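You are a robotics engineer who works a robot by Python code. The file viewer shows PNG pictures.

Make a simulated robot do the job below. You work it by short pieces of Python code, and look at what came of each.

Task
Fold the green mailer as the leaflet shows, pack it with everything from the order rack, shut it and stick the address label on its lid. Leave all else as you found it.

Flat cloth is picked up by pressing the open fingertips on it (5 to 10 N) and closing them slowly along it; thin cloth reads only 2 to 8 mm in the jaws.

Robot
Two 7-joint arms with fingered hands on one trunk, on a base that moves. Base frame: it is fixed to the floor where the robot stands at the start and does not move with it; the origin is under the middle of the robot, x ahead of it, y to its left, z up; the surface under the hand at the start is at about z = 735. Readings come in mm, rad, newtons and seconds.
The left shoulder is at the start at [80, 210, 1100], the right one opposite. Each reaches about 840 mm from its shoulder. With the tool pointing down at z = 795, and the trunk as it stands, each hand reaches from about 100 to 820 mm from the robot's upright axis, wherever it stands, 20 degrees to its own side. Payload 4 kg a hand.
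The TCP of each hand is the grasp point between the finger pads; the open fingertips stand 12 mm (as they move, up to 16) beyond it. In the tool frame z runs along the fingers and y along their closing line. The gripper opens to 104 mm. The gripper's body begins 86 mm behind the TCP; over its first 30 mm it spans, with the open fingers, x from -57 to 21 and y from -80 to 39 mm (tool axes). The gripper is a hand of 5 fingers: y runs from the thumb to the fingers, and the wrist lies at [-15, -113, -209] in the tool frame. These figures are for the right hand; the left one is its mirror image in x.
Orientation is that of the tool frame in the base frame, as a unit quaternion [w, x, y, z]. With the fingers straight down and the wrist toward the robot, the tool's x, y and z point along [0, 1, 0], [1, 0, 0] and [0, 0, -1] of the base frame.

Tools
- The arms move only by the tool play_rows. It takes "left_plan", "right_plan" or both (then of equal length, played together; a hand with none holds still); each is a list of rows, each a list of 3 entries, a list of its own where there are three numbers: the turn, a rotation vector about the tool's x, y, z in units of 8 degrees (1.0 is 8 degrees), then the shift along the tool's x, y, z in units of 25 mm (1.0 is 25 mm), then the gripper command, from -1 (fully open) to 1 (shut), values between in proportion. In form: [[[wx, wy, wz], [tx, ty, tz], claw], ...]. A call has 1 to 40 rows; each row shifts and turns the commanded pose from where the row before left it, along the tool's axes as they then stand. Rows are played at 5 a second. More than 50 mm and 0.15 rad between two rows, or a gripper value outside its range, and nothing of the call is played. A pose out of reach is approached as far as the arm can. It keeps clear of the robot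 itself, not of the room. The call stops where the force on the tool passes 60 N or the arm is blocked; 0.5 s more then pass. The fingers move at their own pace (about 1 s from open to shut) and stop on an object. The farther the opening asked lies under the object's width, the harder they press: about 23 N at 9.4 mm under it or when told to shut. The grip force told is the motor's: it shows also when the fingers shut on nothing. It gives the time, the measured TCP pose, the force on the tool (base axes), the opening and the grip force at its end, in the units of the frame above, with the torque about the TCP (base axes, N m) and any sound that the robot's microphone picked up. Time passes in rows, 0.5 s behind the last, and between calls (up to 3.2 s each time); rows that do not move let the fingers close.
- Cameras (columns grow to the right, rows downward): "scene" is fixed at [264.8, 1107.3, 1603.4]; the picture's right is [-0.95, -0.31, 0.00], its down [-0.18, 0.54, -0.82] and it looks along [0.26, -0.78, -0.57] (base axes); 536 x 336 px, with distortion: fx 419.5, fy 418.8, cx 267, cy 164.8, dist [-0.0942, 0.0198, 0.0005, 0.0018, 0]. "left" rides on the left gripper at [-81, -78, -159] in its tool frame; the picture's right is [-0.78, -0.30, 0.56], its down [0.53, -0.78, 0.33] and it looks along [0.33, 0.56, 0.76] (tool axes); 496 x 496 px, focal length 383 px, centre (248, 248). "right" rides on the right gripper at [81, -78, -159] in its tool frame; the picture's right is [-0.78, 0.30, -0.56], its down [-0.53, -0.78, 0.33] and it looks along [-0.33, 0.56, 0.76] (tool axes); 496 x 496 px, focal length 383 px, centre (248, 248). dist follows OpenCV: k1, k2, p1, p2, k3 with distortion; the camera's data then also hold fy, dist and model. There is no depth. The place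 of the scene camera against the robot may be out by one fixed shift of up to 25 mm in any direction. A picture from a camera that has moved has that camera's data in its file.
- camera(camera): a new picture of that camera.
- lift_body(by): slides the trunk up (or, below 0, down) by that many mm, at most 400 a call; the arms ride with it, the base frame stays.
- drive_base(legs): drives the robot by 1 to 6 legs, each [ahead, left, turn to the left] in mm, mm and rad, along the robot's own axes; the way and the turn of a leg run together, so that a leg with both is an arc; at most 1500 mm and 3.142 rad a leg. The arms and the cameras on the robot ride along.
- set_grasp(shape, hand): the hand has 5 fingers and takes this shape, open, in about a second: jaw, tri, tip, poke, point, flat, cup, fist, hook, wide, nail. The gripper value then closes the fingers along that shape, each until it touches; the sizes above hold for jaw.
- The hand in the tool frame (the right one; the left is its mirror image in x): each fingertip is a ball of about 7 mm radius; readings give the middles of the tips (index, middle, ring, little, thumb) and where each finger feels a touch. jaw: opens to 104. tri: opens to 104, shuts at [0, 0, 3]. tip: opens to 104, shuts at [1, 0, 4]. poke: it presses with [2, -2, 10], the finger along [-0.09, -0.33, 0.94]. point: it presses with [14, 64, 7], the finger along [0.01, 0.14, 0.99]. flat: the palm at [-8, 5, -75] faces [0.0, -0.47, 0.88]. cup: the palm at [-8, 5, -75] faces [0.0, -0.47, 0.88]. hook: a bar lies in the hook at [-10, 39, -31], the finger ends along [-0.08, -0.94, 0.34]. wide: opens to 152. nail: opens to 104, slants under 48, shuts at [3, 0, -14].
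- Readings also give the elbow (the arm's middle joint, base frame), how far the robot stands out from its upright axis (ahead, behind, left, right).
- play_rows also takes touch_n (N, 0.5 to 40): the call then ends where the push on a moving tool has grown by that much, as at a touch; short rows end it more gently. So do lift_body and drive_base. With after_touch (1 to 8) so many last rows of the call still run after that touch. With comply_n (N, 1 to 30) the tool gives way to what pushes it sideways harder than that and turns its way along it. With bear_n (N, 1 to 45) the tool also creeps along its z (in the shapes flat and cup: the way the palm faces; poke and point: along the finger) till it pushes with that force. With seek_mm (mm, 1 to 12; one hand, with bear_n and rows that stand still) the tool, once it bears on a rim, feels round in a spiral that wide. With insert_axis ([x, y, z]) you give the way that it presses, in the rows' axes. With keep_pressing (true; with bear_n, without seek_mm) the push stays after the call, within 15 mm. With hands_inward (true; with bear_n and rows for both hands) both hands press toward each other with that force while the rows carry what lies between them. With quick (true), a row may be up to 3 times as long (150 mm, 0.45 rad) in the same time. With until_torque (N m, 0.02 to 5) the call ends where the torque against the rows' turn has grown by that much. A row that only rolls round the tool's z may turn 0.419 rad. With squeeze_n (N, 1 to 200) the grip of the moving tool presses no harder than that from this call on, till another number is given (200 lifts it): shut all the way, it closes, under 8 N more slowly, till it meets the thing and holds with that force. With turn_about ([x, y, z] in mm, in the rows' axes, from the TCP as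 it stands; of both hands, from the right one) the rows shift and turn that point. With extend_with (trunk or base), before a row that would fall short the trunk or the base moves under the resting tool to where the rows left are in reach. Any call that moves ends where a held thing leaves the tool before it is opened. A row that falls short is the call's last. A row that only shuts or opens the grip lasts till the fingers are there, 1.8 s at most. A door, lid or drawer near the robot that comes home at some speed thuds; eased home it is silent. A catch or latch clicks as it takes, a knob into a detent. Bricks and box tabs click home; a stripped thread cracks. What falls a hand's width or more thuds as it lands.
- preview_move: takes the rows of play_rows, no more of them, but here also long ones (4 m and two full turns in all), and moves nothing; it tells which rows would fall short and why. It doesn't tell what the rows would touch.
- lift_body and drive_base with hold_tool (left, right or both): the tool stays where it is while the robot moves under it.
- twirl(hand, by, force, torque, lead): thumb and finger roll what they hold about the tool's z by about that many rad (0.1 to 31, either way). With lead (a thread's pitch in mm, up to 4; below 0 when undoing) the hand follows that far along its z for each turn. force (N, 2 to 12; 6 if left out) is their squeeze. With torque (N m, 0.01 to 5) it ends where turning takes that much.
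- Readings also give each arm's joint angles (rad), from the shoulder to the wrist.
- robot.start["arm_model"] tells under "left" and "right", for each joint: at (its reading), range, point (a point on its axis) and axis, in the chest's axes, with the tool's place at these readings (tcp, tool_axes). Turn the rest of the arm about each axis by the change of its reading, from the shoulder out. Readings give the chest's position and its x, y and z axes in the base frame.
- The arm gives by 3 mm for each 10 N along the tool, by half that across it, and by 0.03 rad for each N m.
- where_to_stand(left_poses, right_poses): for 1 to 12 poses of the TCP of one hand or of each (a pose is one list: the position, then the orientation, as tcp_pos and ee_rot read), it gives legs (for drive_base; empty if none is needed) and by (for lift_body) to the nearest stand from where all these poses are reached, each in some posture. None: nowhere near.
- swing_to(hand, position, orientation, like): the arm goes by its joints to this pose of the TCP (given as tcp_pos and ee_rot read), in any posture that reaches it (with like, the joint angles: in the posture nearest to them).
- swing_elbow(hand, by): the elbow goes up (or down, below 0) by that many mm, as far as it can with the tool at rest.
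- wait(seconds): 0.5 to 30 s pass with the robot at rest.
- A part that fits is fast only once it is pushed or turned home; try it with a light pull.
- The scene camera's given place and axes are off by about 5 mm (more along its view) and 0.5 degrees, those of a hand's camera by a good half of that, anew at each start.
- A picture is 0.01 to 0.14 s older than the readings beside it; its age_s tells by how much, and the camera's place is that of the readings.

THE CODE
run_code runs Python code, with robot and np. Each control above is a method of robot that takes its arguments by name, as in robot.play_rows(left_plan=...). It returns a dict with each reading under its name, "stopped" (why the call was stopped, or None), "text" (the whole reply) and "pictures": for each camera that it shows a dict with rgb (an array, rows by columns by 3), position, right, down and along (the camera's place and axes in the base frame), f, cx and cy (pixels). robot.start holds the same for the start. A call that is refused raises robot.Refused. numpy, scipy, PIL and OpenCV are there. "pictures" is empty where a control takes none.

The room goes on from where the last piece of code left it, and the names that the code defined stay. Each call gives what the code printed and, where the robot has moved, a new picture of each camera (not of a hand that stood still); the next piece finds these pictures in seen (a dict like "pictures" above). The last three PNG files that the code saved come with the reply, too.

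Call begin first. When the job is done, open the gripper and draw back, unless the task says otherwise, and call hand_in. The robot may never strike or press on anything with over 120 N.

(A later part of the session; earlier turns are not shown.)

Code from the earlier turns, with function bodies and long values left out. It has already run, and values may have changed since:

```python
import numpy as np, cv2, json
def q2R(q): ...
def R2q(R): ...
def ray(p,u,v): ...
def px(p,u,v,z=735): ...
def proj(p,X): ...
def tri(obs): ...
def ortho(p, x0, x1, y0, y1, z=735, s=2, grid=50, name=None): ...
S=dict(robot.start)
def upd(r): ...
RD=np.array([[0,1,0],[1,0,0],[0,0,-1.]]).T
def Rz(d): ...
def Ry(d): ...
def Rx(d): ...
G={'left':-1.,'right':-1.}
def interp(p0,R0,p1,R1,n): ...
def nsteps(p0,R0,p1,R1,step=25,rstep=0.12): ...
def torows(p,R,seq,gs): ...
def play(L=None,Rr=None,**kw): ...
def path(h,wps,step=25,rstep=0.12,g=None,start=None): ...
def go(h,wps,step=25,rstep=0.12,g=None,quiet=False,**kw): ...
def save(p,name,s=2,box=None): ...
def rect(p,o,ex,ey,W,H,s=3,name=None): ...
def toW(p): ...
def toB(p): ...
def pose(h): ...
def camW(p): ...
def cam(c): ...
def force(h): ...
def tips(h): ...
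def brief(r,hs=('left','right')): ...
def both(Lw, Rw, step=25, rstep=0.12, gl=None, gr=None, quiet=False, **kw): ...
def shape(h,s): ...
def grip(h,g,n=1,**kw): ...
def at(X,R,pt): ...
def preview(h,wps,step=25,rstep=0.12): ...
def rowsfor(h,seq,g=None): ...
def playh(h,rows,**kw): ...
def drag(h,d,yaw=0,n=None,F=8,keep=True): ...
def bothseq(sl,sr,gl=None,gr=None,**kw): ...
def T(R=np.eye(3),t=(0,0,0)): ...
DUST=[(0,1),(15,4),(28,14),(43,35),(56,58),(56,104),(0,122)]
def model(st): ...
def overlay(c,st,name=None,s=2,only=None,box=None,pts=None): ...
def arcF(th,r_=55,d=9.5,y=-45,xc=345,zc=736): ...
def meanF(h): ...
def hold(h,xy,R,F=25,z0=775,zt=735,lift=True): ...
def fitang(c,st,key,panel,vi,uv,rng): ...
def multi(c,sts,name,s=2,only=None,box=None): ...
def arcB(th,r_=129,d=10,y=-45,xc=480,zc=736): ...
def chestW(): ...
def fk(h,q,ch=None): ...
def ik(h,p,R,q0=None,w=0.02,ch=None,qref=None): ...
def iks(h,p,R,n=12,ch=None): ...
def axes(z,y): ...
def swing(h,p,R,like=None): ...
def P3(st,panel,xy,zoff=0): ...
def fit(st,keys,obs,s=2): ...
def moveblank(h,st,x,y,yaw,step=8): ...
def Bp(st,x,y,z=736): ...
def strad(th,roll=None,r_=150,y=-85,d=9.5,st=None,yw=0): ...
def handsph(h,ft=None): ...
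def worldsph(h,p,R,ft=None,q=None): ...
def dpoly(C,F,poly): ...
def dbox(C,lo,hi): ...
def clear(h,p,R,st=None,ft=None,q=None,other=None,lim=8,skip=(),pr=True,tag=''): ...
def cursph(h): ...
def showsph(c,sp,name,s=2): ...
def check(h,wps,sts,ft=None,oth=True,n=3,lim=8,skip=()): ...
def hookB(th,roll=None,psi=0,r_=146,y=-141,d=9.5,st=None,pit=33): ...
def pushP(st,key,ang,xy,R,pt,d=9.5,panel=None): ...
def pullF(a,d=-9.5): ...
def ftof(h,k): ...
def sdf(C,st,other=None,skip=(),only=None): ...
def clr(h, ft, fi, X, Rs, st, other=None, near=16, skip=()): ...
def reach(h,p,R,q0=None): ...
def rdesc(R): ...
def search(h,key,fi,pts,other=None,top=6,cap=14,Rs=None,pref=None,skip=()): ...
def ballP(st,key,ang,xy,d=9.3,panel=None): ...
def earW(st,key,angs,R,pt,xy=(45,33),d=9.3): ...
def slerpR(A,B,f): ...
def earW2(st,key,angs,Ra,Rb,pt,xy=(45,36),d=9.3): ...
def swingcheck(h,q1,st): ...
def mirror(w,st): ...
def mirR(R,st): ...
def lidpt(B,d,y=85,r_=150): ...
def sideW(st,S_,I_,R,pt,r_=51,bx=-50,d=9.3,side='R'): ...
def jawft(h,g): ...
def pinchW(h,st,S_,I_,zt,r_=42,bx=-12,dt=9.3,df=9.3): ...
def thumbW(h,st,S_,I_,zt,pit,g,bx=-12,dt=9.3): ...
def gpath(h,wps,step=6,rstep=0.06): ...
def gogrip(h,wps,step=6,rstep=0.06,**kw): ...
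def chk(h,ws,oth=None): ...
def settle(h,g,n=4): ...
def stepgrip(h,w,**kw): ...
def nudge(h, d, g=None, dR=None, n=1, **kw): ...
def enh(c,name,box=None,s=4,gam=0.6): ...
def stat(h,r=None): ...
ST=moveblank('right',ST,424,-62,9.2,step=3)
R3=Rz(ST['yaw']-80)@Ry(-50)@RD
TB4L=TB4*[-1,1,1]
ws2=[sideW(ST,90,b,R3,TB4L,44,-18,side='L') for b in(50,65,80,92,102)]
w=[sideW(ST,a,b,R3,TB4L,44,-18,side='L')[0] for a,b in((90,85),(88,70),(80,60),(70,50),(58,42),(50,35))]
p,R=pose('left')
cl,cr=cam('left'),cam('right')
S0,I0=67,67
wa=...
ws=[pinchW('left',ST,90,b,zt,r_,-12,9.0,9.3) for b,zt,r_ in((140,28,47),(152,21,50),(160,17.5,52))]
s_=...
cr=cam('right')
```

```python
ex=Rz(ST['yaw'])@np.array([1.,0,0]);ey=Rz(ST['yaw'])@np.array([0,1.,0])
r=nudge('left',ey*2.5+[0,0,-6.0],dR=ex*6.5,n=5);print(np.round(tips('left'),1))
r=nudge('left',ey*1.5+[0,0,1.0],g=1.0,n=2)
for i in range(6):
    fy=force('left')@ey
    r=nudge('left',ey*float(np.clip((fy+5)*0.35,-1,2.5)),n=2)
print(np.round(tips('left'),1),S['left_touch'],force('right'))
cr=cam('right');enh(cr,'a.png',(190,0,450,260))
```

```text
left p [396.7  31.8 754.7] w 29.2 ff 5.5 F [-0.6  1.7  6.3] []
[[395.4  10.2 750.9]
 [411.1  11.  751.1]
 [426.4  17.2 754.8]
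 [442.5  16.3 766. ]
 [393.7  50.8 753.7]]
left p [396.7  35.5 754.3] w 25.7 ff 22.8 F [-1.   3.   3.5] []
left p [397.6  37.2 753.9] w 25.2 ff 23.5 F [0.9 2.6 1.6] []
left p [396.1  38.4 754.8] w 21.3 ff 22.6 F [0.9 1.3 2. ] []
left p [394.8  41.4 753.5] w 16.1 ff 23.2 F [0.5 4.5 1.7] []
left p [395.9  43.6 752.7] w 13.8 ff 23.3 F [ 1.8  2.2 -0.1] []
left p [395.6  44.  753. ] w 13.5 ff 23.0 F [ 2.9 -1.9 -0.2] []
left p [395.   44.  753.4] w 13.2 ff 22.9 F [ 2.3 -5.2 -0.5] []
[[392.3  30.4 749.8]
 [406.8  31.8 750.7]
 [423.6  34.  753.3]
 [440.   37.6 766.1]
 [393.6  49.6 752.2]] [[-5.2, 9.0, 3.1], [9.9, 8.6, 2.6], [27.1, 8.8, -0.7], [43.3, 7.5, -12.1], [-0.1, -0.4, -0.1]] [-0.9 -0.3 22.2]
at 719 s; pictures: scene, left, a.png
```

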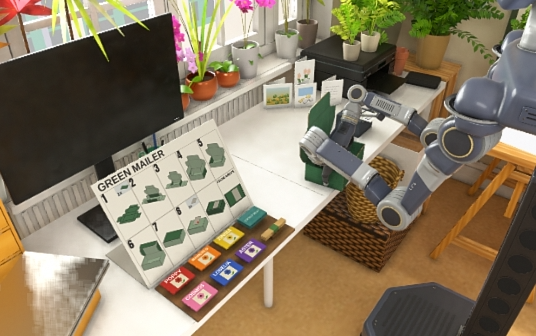

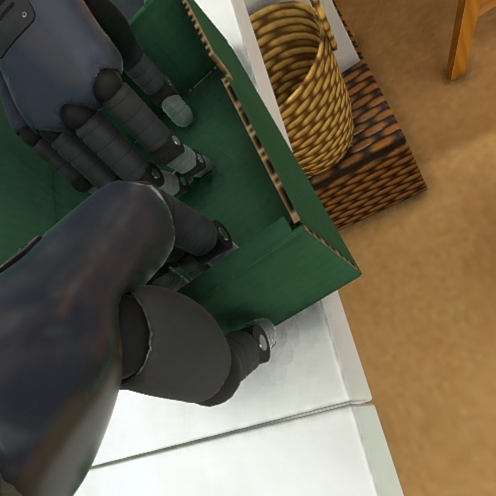

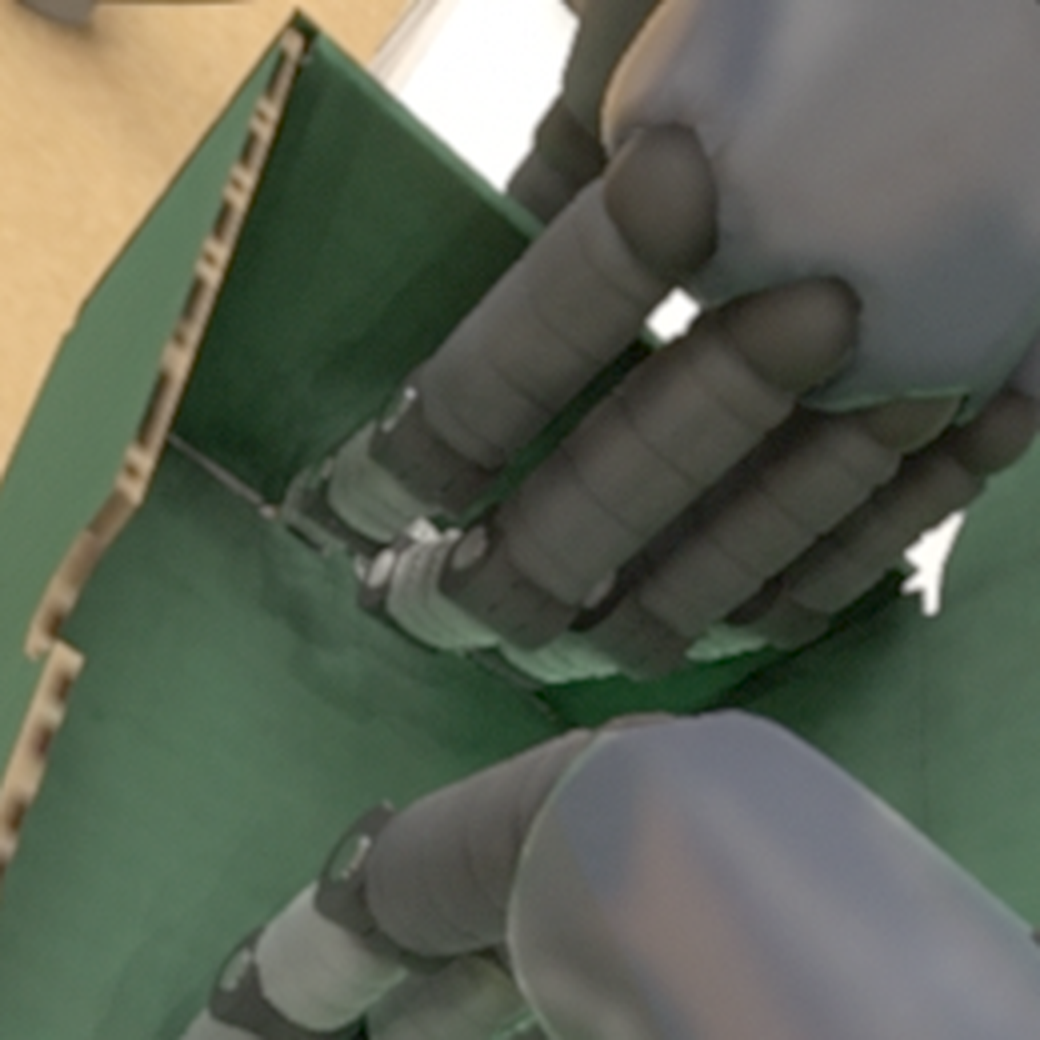

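```python
r=nudge('left',ey*1.0+[0,0,-1],n=2);r=nudge('left',[0,0,0],n=2);print(S['left_touch'])
r=nudge('left',-ey*3.5+[0,0,1],n=2)
r=nudge('left',[0,0,0],g=0.3,n=3);r=nudge('left',[0,0,0],n=3)
cr=cam('right');enh(cr,'a.png',(190,0,450,260))
```

```text
left p [394.9  44.1 753.4] w 12.7 ff 22.8 F [ 2.6 -4.6  0.4] []
left p [394.9  44.2 753.5] w 11.9 ff 23.1 F [ 1.7 -4.8  1.3] []
[[-4.8, 8.9, 3.1], [9.7, 8.7, 3.0], [27.2, 9.0, -0.7], [42.8, 8.8, -11.7], [-0.5, -0.2, 1.1]]
left p [395.   43.8 753.7] w 11.8 ff 23.2 F [ 0.8 -1.1  0.8] []
left p [395.1  43.9 753.6] w 37.7 ff 0.1 F [-0.4 -0.1 -0.1] ['heard: click, click, click, click']
left p [395.1  43.9 753.6] w 37.8 ff 0.0 F [ 0.3  0.  -0.2] []
at 723 s; pictures: scene, left, a.png
```

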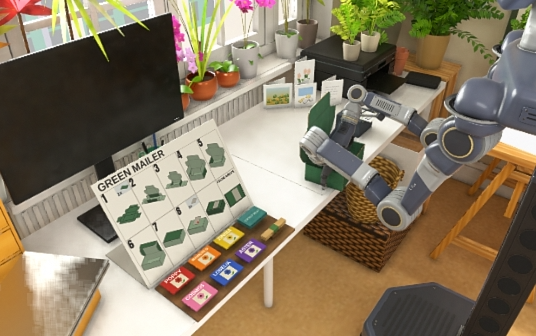

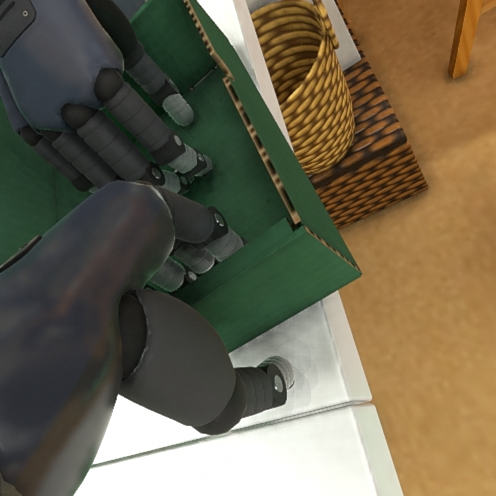

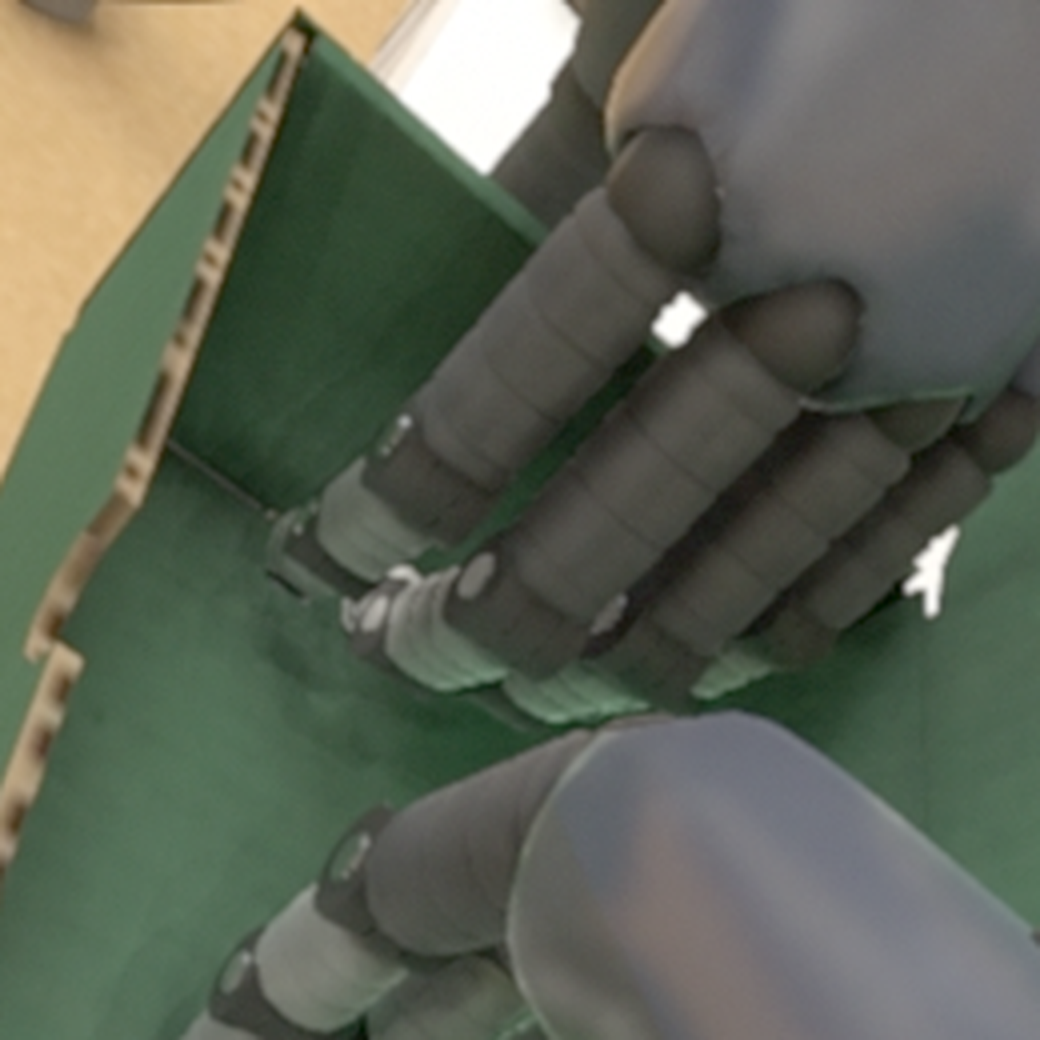

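```python
ST.update(SL=90,IL=179,FL=90,BL=90,FR=90,BR=90)
print(DUST)
p,R=pose('left')
r=go('left',[(p+[0,0,75],R),([370,120,900],Rz(-50)@Ry(-10)@RD)],step=15,quiet=True)
cl=cam('left');overlay(cl,ST,'a.png')
def lookpose(h,C,along,up):
    # tool pose that puts the hand camera at C, looking along 'along', with picture-up near 'up'
    sx=-1 if h=='left' else 1
    Rt=np.array([[-.78,.30*sx,-.56*sx],[-.53*sx,-.78,.33],[-.33*sx,.56,.76]]).T
    U,_,V=np.linalg.svd(Rt);Rt=U@V
    a=np.array(along,float);a/=np.linalg.norm(a);d=-np.array(up,float);d-=a*(d@a);d/=np.linalg.norm(d);Rc=np.stack([np.cross(d,a),d,a],1)
    R=Rc@Rt.T;return np.array(C,float)-R@np.array([81*sx,-78,-159.]),R
for R_ in(Rz(-20)@RD,Rz(0)@Ry(15)@RD,Rz(-20)@Ry(15)@RD):
    print(np.round(R_@[.33,.56,.76],2),np.round(R_@[-81,-78,-159]))
w=[([360,330,900],Rz(-10)@Ry(0)@RD)]
check('left',w,ST,lim=30);preview('left',w)
```

```text
[(0, 1), (15, 4), (28, 14), (43, 35), (56, 58), (56, 104), (0, 122)]
[ 0.6  0.1 -0.8] [-101.  -49.  159.]
[ 0.3  0.3 -0.9] [-34. -81. 174.]
[ 0.4  0.2 -0.9] [-60. -64. 174.]
0 [360. 330. 900.] err 0 mar 0.50 clear
every row is in reach
at 726 s; pictures: scene, left, a.png
```

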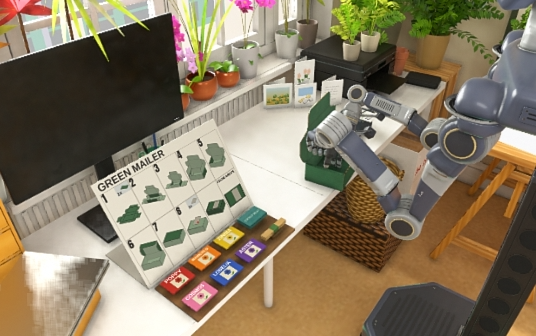

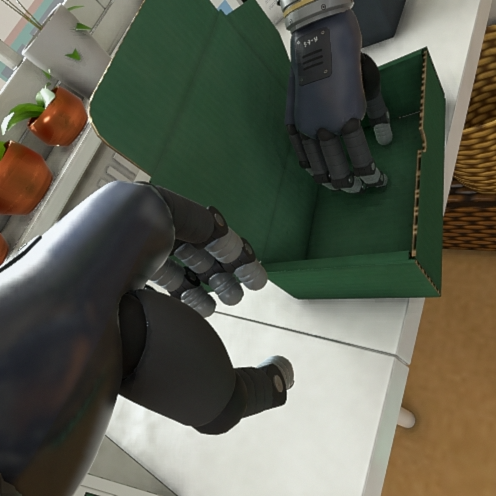

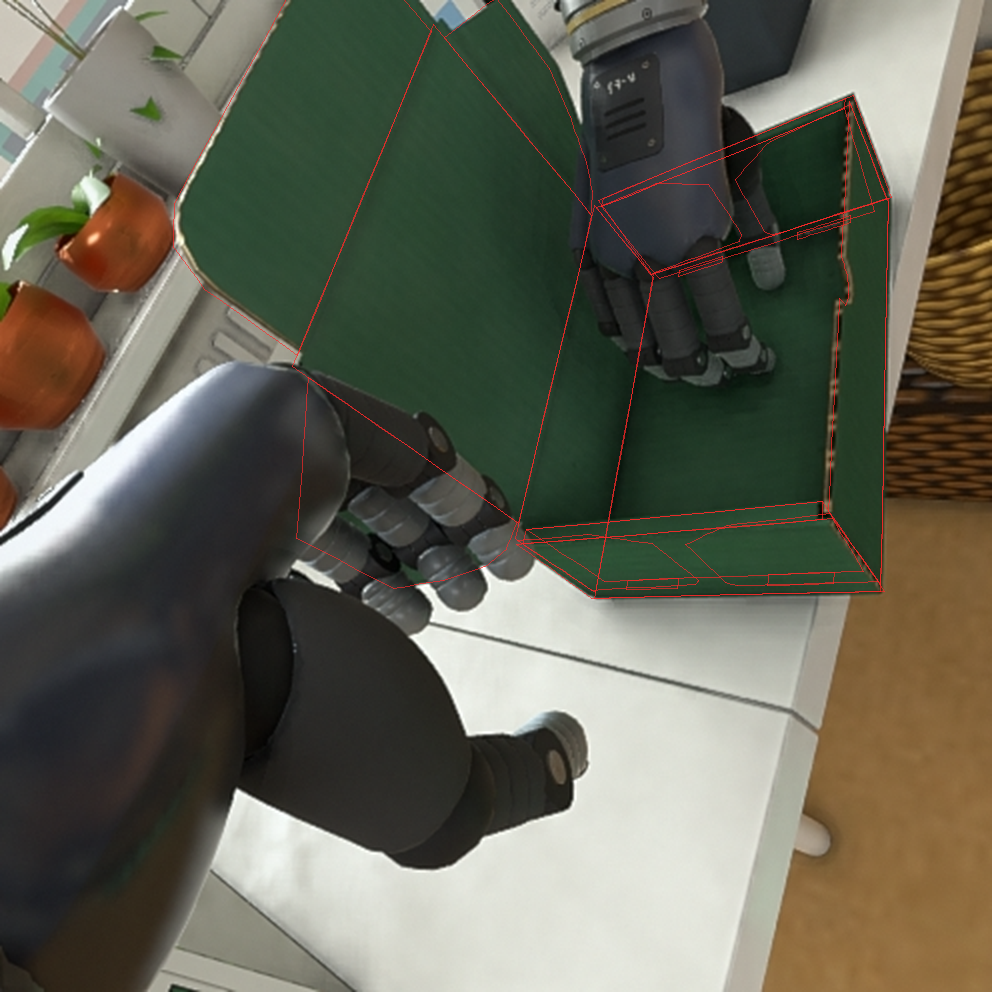

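```python
views=[]
w=[([360,300,900],Rz(-10)@RD),([400,440,880],Rz(0)@Ry(5)@RD),([400,560,880],Rz(0)@Ry(5)@RD),([380,690,880],Rz(5)@Ry(5)@RD)]
check('left',w,ST,lim=40);preview('left',w)
r=go('left',w[:2],step=25,quiet=True);c1=cam('left');save(c1,'a.png')
r=go('left',w[2:3],step=25,quiet=True);c2=cam('left');save(c2,'b.png')
r=go('left',w[3:],step=25);c3=cam('left');save(c3,'c.png')
```

```text
0 [360. 300. 900.] err 0 mar 0.49 clear
1 [400. 440. 880.] err 0 mar 0.55 clear
2 [400. 560. 880.] err 0 mar 0.61 clear
3 [380. 690. 880.] err 0 mar 0.42 clear
every row is in reach
t=733.0 stopped=None
 left: p=[379.6 690.2 878.1] z=[-0.09, -0.01, -1.0] y=[0.99, 0.08, -0.09] F=[-0.2 -0.3 -0.5] w=37.8 ff=0.1 elbow=[ 162.9  425.9 1048.5] j=[0.93, 1.26, 0.44, 0.46, 0.06, -1.4, -1.06]
  >> right_still pressing with: 22
  >> right_touch: [[9.3, 29.6, 10.6], [-7.0, 25.3, 11.3], -, -, [3.1, -31.2, 10.9]]
at 733 s; pictures: scene, left, a.png, b.png, c.png
```

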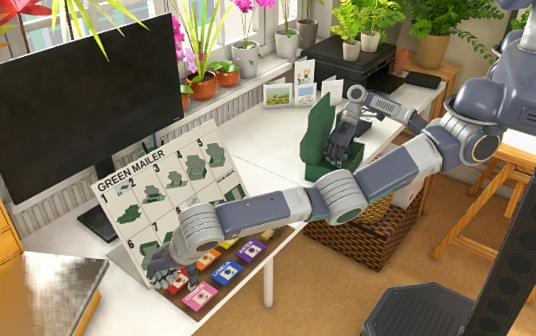

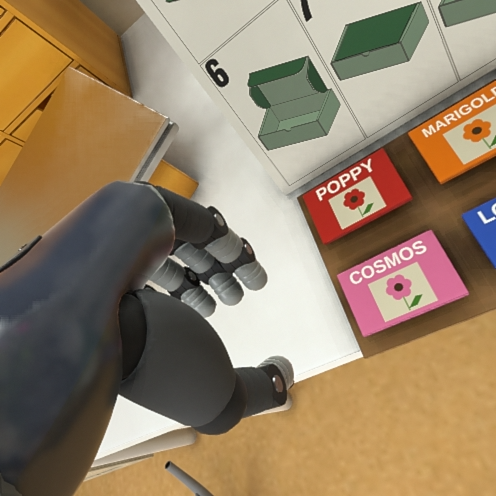

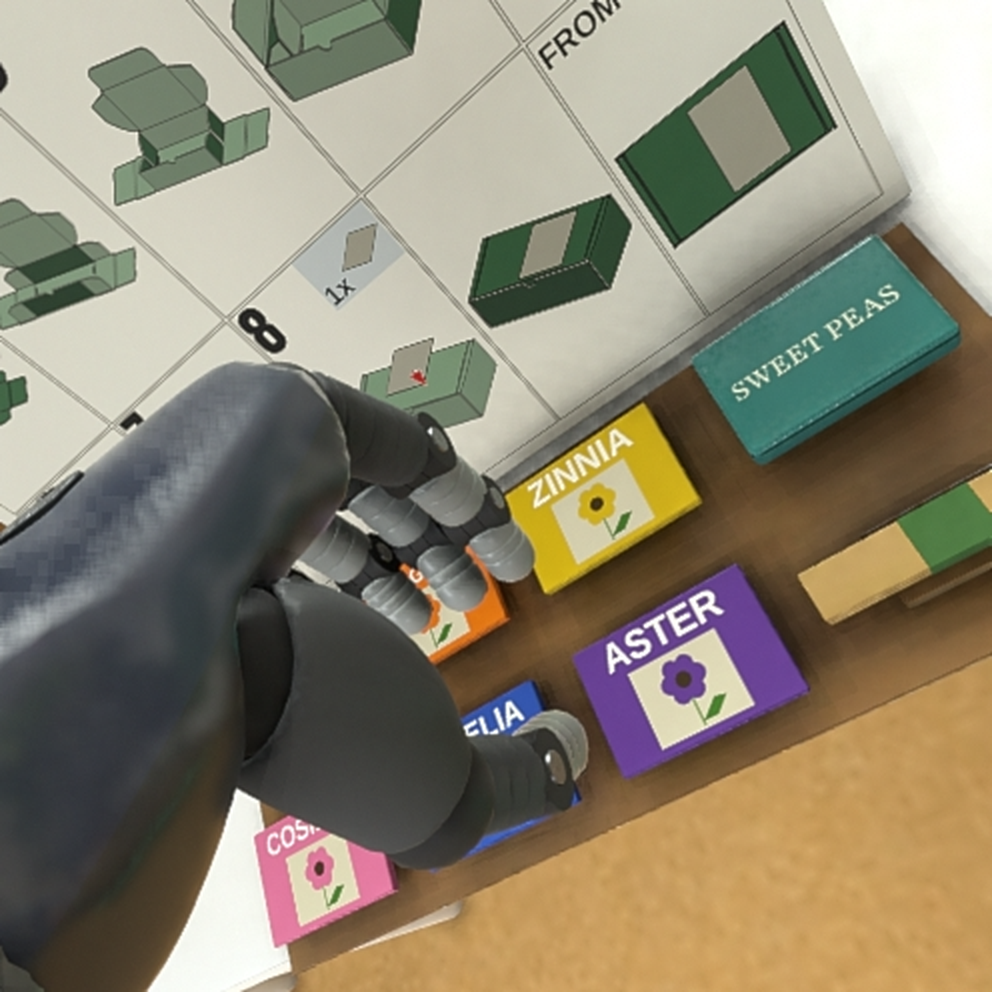

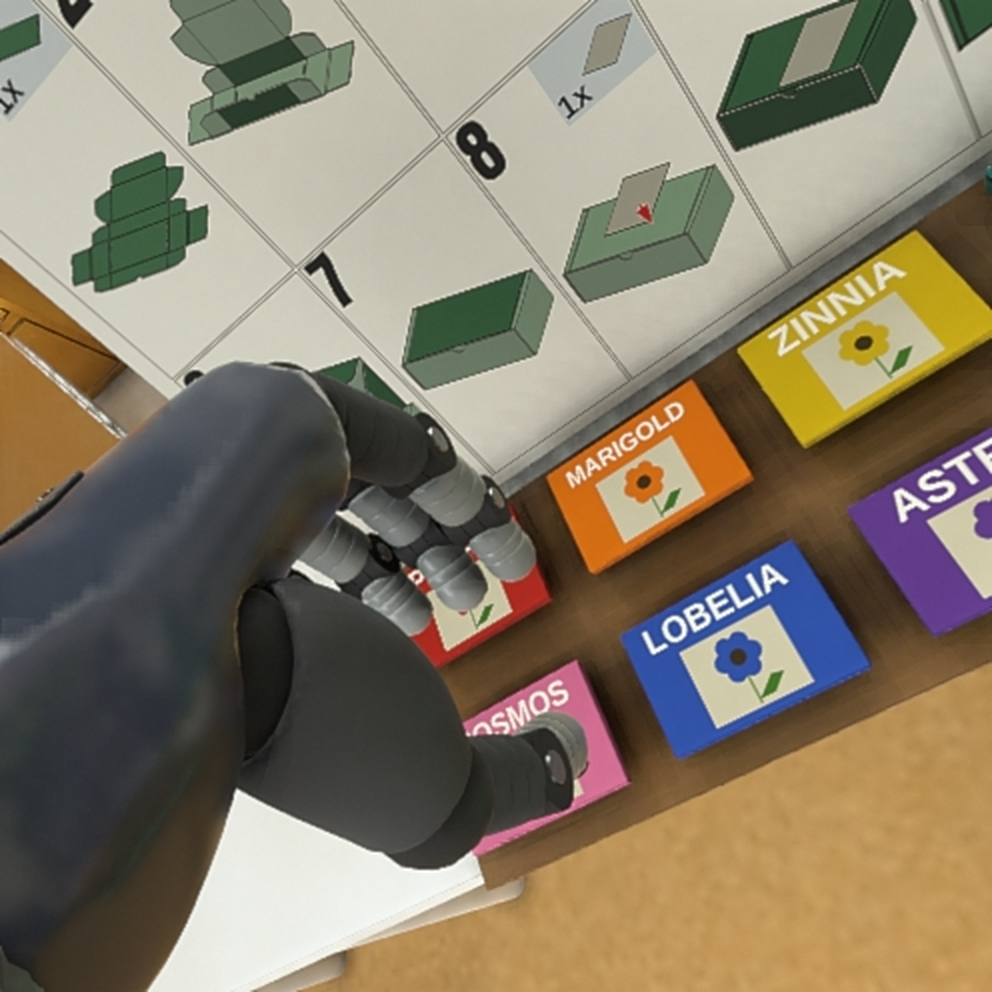

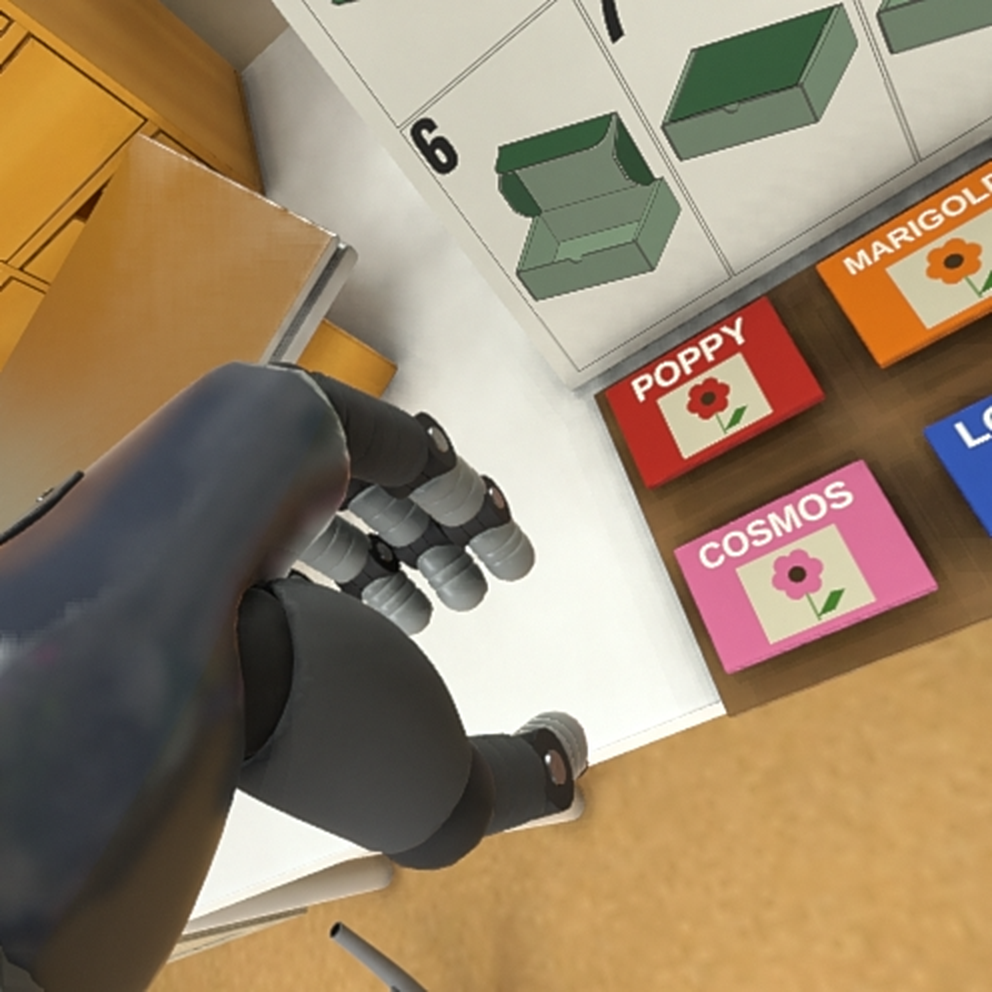

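```python
r=go('left',[([380,560,890],Rz(0)@Ry(5)@RD),([370,350,880],Rz(0)@Ry(8)@RD)],step=25,quiet=True);c4=cam('left');save(c4,'a.png')
w=[([270,380,870],Rz(-5)@Ry(-25)@RD),([255,400,815],Rz(-5)@Ry(-35)@RD)]
check('left',w,ST,lim=40);preview('left',w)
def T2(*o):
    X,res=tri([(c,u/2-.5,v/2-.5) for c,u,v in o]);print(np.round(X,1),np.round(res,1));return X
print('zinnia');T2((c1,643,405),(c2,917,231));T2((c1,548,590),(c2,806,443))
print('aster');T2((c1,573,656),(c2,849,508));T2((c1,626,775),(c2,936,631))
print('marigold');T2((c2,547,473),(c3,816,265));T2((c2,594,570),(c3,882,364))
print('lobelia');T2((c2,620,634),(c3,925,427))
print('cosmos');T2((c2,578,661),(c3,863,461));T2((c2,630,781),(c3,937,586));T2((c1,277,943),(c3,727,669))
print('poppy');T2((c2,551,595),(c3,822,396))
print('rack');T2((c2,484,887),(c3,727,715))
```

```text
0 [270. 380. 870.] err 0 mar 0.48 clear
1 [255. 400. 815.] err 0 mar 0.73 clear
every row is in reach
zinnia
[500.5 399.2 762.6] [0.1 0.1]
[453.6 472.9 758.8] [0.5 0.5]
aster
[423.  473.6 760.8] [0.3 0.3]
[373.9 473.3 760.3] [0.4 0.4]
marigold
[506.2 570.3 758.2] [0.3 0.3]
[454.9 570.2 757.3] [0.6 0.6]
lobelia
[424.2 570.4 761.7] [0.6 0.6]
cosmos
[424.1 592.6 758.6] [0.7 0.7]
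[374.5 592.9 757.4] [0.8 0.8]
[376.6 668.4 756.4] [0.3 0.3]
poppy
[455.8 593.  755.7] [0.4 0.4]
rack
[363.4 678.3 743.5] [0.2 0.2]
at 737 s; pictures: scene, left, a.png
```

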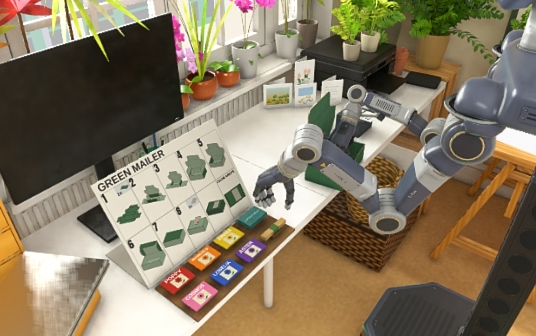

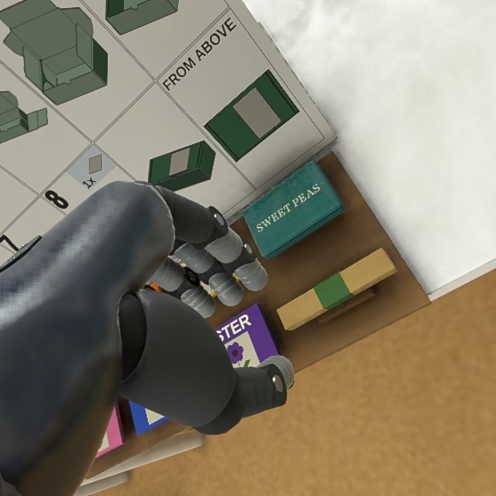

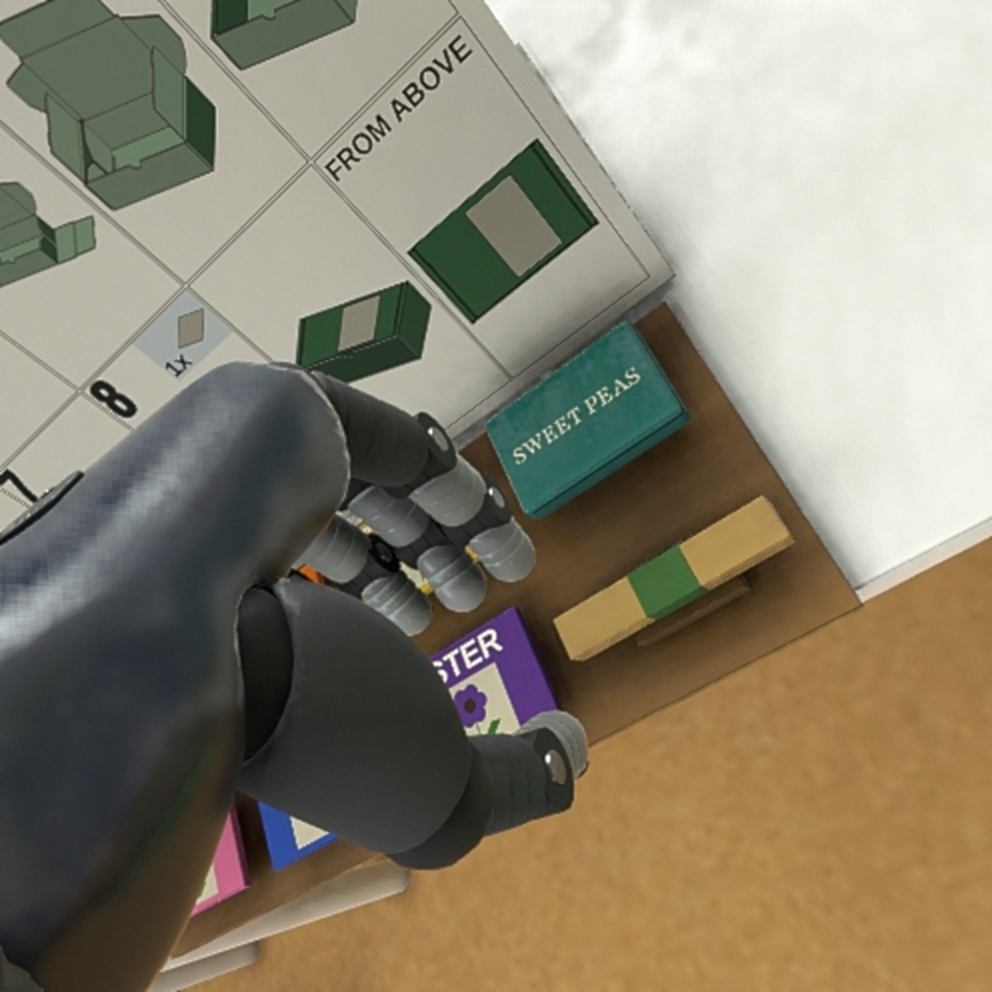

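```python
r=go('left',w,step=25,quiet=True);c5=cam('left');save(c5,'a.png')
print('tin');T2((c1,874,235),(c4,629,322));T2((c1,692,356),(c4,486,424));T2((c1,957,322),(c4,686,408));T2((c1,757,452),(c4,532,507))
print('sticks');T2((c1,798,573),(c4,554,620));T2((c1,828,617),(c4,574,655));T2((c1,897,516),(c4,627,575))
for uv in((763,496),(791,534)):print(np.round(px(c4,uv[0]/2-.5,uv[1]/2-.5,767),1))
ortho(c4,350,540,260,480,z=765,s=4,grid=20,name='b.png');
```

```text
tin
[504.5 294.4 761.9] [0.9 0.9]
[503.6 372.3 765.6] [1.1 1.1]
[456.9 293.2 760.3] [1.6 1.6]
[457.4 371.6 758.7] [0. 0.]
sticks
[407.7 382.2 763. ] [0.8 0.8]
[391.  381.6 760.4] [0.2 0.2]
[407.8 345.4 764.7] [1. 1.]
[405.2 286.  767. ]
[388.1 284.9 767. ]
at 739 s; pictures: scene, left, a.png, b.png
```

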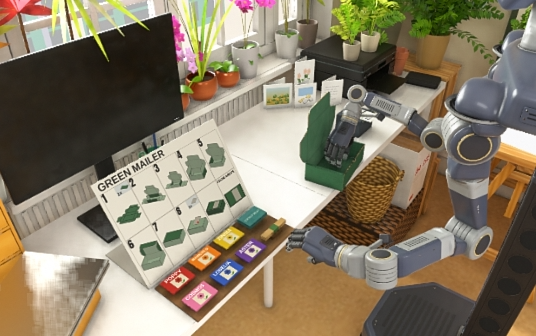

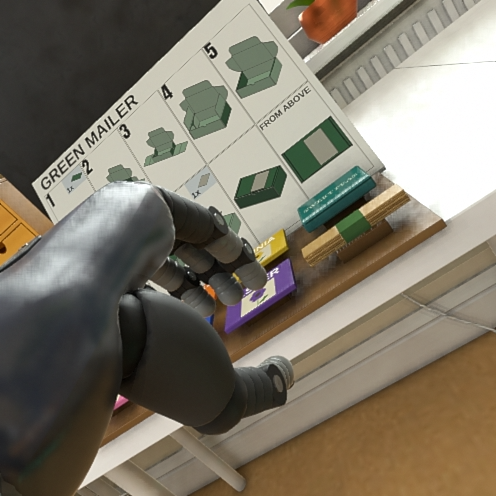

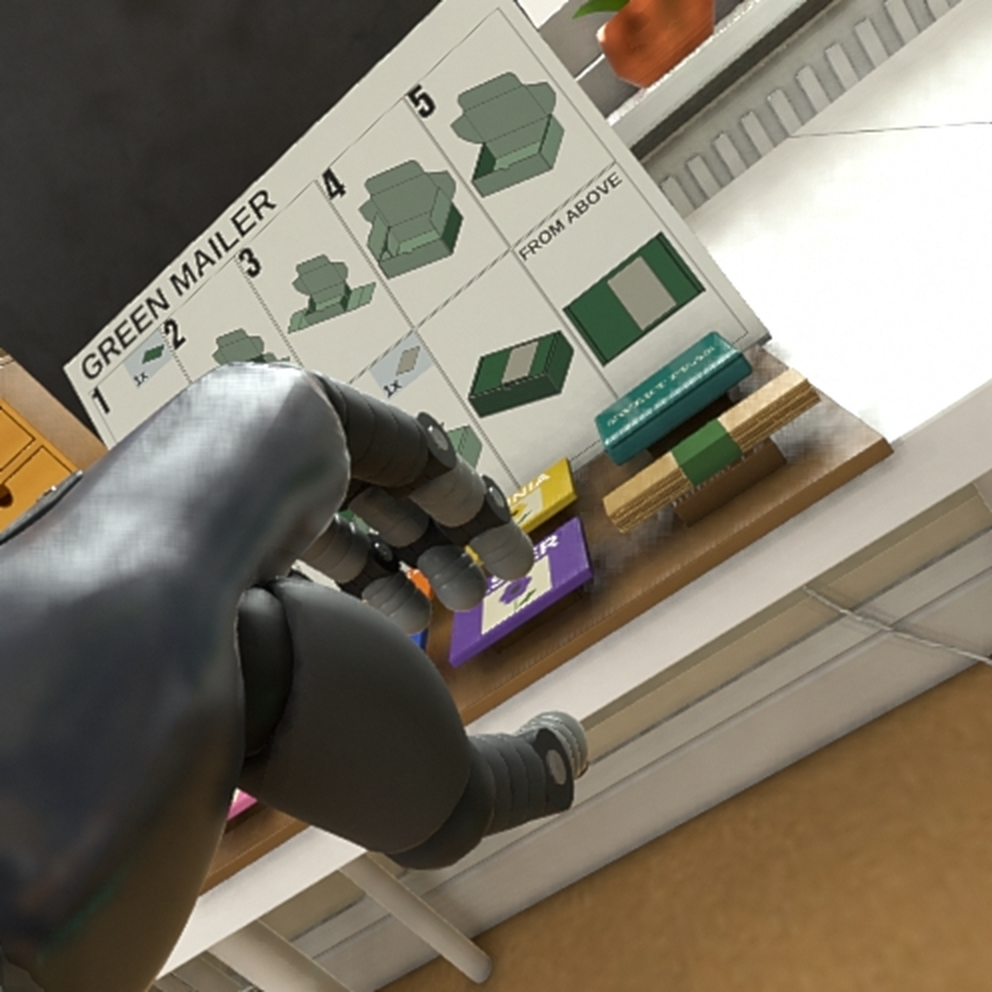

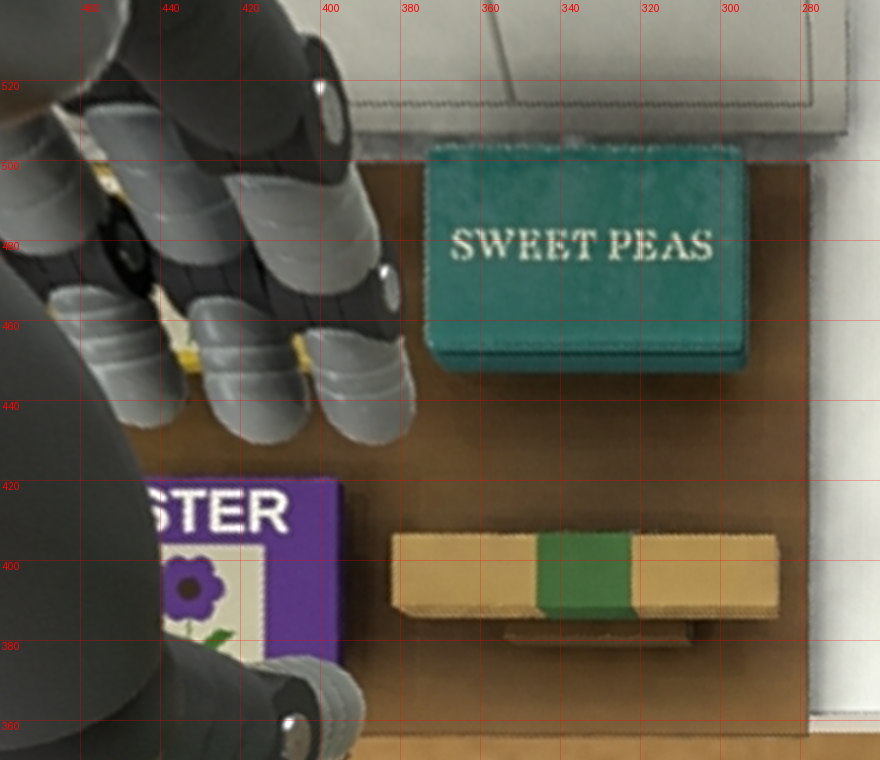

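```python
print('sticks top');T2((c4,763,496),(c5,788,368));T2((c4,789,531),(c5,807,380));T2((c4,554,620),(c5,602,499));T2((c4,571,653),(c5,611,514))
print('sticks bottom');T2((c4,794,540),(c5,821,398));T2((c4,581,661),(c5,622,533))
print('tin top');T2((c4,629,322),(c5,716,332));T2((c4,486,424),(c5,595,416));T2((c4,684,405),(c5,741,352));T2((c4,526,505),(c5,606,444))
print('tin bottom');T2((c4,690,420),(c5,752,372));T2((c4,538,518),(c5,618,465))
print('aster');T2((c4,514,608),(c5,578,516));T2((c1,803,683),(c5,589,567));T2((c1,809,692),(c5,594,579));T2((c1,624,770),(c5,449,656))
print('rack');T2((c4,861,602),(c5,886,439))
save(c5,'a.png',6,box=(270,150,450,290))
```

```text
sticks top
[405.3 286.5 767.2] [0.5 0.5]
[390.  285.4 765. ] [0.3 0.3]
[405.7 381.  766.6] [0.2 0.2]
[390.8 380.1 765.2] [0.3 0.3]
sticks bottom
[388.4 285.6 756. ] [0.3 0.3]
[388.3 381.2 756.1] [0.4 0.4]
tin top
[499.9 293.6 767.1] [0.4 0.4]
[499.8 370.4 769.3] [0.4 0.4]
[453.6 293.1 766.9] [0.4 0.4]
[455.  370.  768.5] [0. 0.]
tin bottom
[451.5 294.7 756.4] [0.2 0.2]
[452.2 371.7 756.8] [0.3 0.3]
aster
[421.5 397.9 759.9] [0.4 0.4]
[376.2 399.6 757.6] [0.9 0.9]
[373.2 400.3 753.2] [0.6 0.6]
[376.3 473.3 759.7] [0.2 0.2]
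rack
[360.7 278.8 741.1] [0.2 0.2]
at 739 s; pictures: a.png
```

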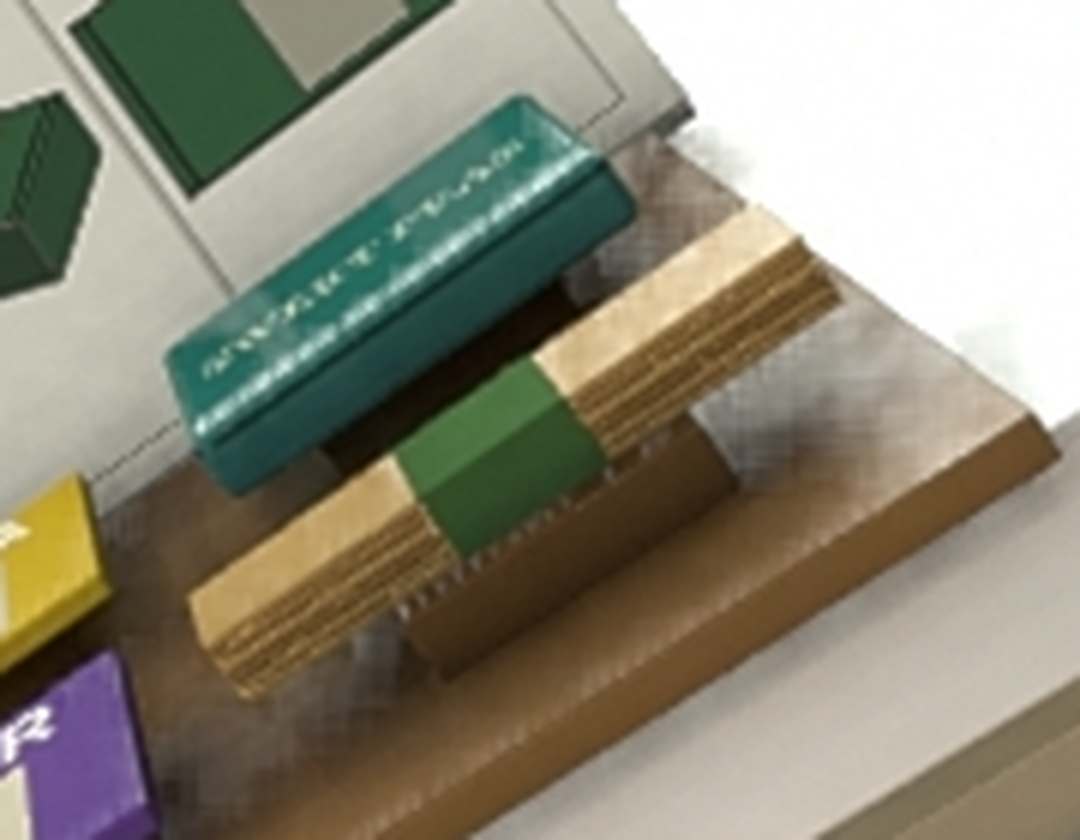

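```python
r=go('left',[([270,380,880],Rz(-5)@Ry(-25)@RD),([330,230,950],Rz(-10)@Ry(-15)@RD)],step=25,quiet=True)
def tuckW(st,th,lid,l=44,y=20,lead=10,B=None,h='left',back=0):
    s_=dict(st,tuck=th,lid=lid);
    if B is not None:s_['B']=B
    F=model(s_)[0]['tuck'];X=(F@np.array([l+back,y,0,1.]))[:3]
    R=Rz(st['yaw'])@Ry(-(th+lid+s_['B']-90+lead))@RD
    return at(X,R,[0,0,3.5]),s_
seq=[(0,0,0),(15,-3,8),(30,-8,10),(45,-13,10),(60,-17,10),(75,-21,10),(88,-24,10),(99,-25,10)]
for y in(20,35):
  print('y',y)
  ws=[tuckW(ST,a,b,y=y,lead=c,B=87 if b>-5 else 86) for a,b,c in seq]
  w=[tuckW(ST,0,0,y=y,lead=0,back=50)[0]]+[x[0] for x in ws]
  check('left',w,[ST]+[x[1] for x in ws],ft=ftof('left','jaw1'),n=2,lim=20,skip=('tuck',));preview('left',w)
cl=cam('left');overlay(cl,ST,'a.png')
```

```text
y 20
0 [ 501.5  -28.1 1027.1] err 0 mar 0.61 clear
1 [498.9 -28.5 977.2] err 0 mar 0.71 clear
2 [495.3 -29.1 976. ] err 0 mar 0.72 clear
3 [502.3 -28.  972. ] err 0 mar 0.85 clear
4 [505.6 -27.4 965.8] err 0 mar 0.95 clear
5 [506.6 -27.3 957.8] err 0 mar 1.05 clear
6 [508.5 -27.  947.8] err 0 mar 1.08 clear
7 [509.8 -26.8 937.9] err 0 mar 0.96 otherhand/camera:13
8 [508.4 -27.  929.3] err 0 mar 0.75 clear
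every row is in reach
y 35
0 [ 499.1  -13.3 1027.1] err 0 mar 0.61 clear
1 [496.5 -13.7 977.2] err 0 mar 0.71 clear
2 [492.9 -14.3 976. ] err 0 mar 0.71 clear
3 [499.9 -13.2 972. ] err 0 mar 0.85 clear
4 [503.2 -12.6 965.8] err 0 mar 0.96 clear
5 [504.2 -12.5 957.8] err 0 mar 1.03 clear
6 [506.1 -12.2 947.8] err 0 mar 1.11 clear
7 [507.4 -11.9 937.9] err 0 mar 1.00 clear
8 [506.  -12.2 929.3] err 0 mar 0.77 clear
every row is in reach
at 742 s; pictures: scene, left, a.png
```

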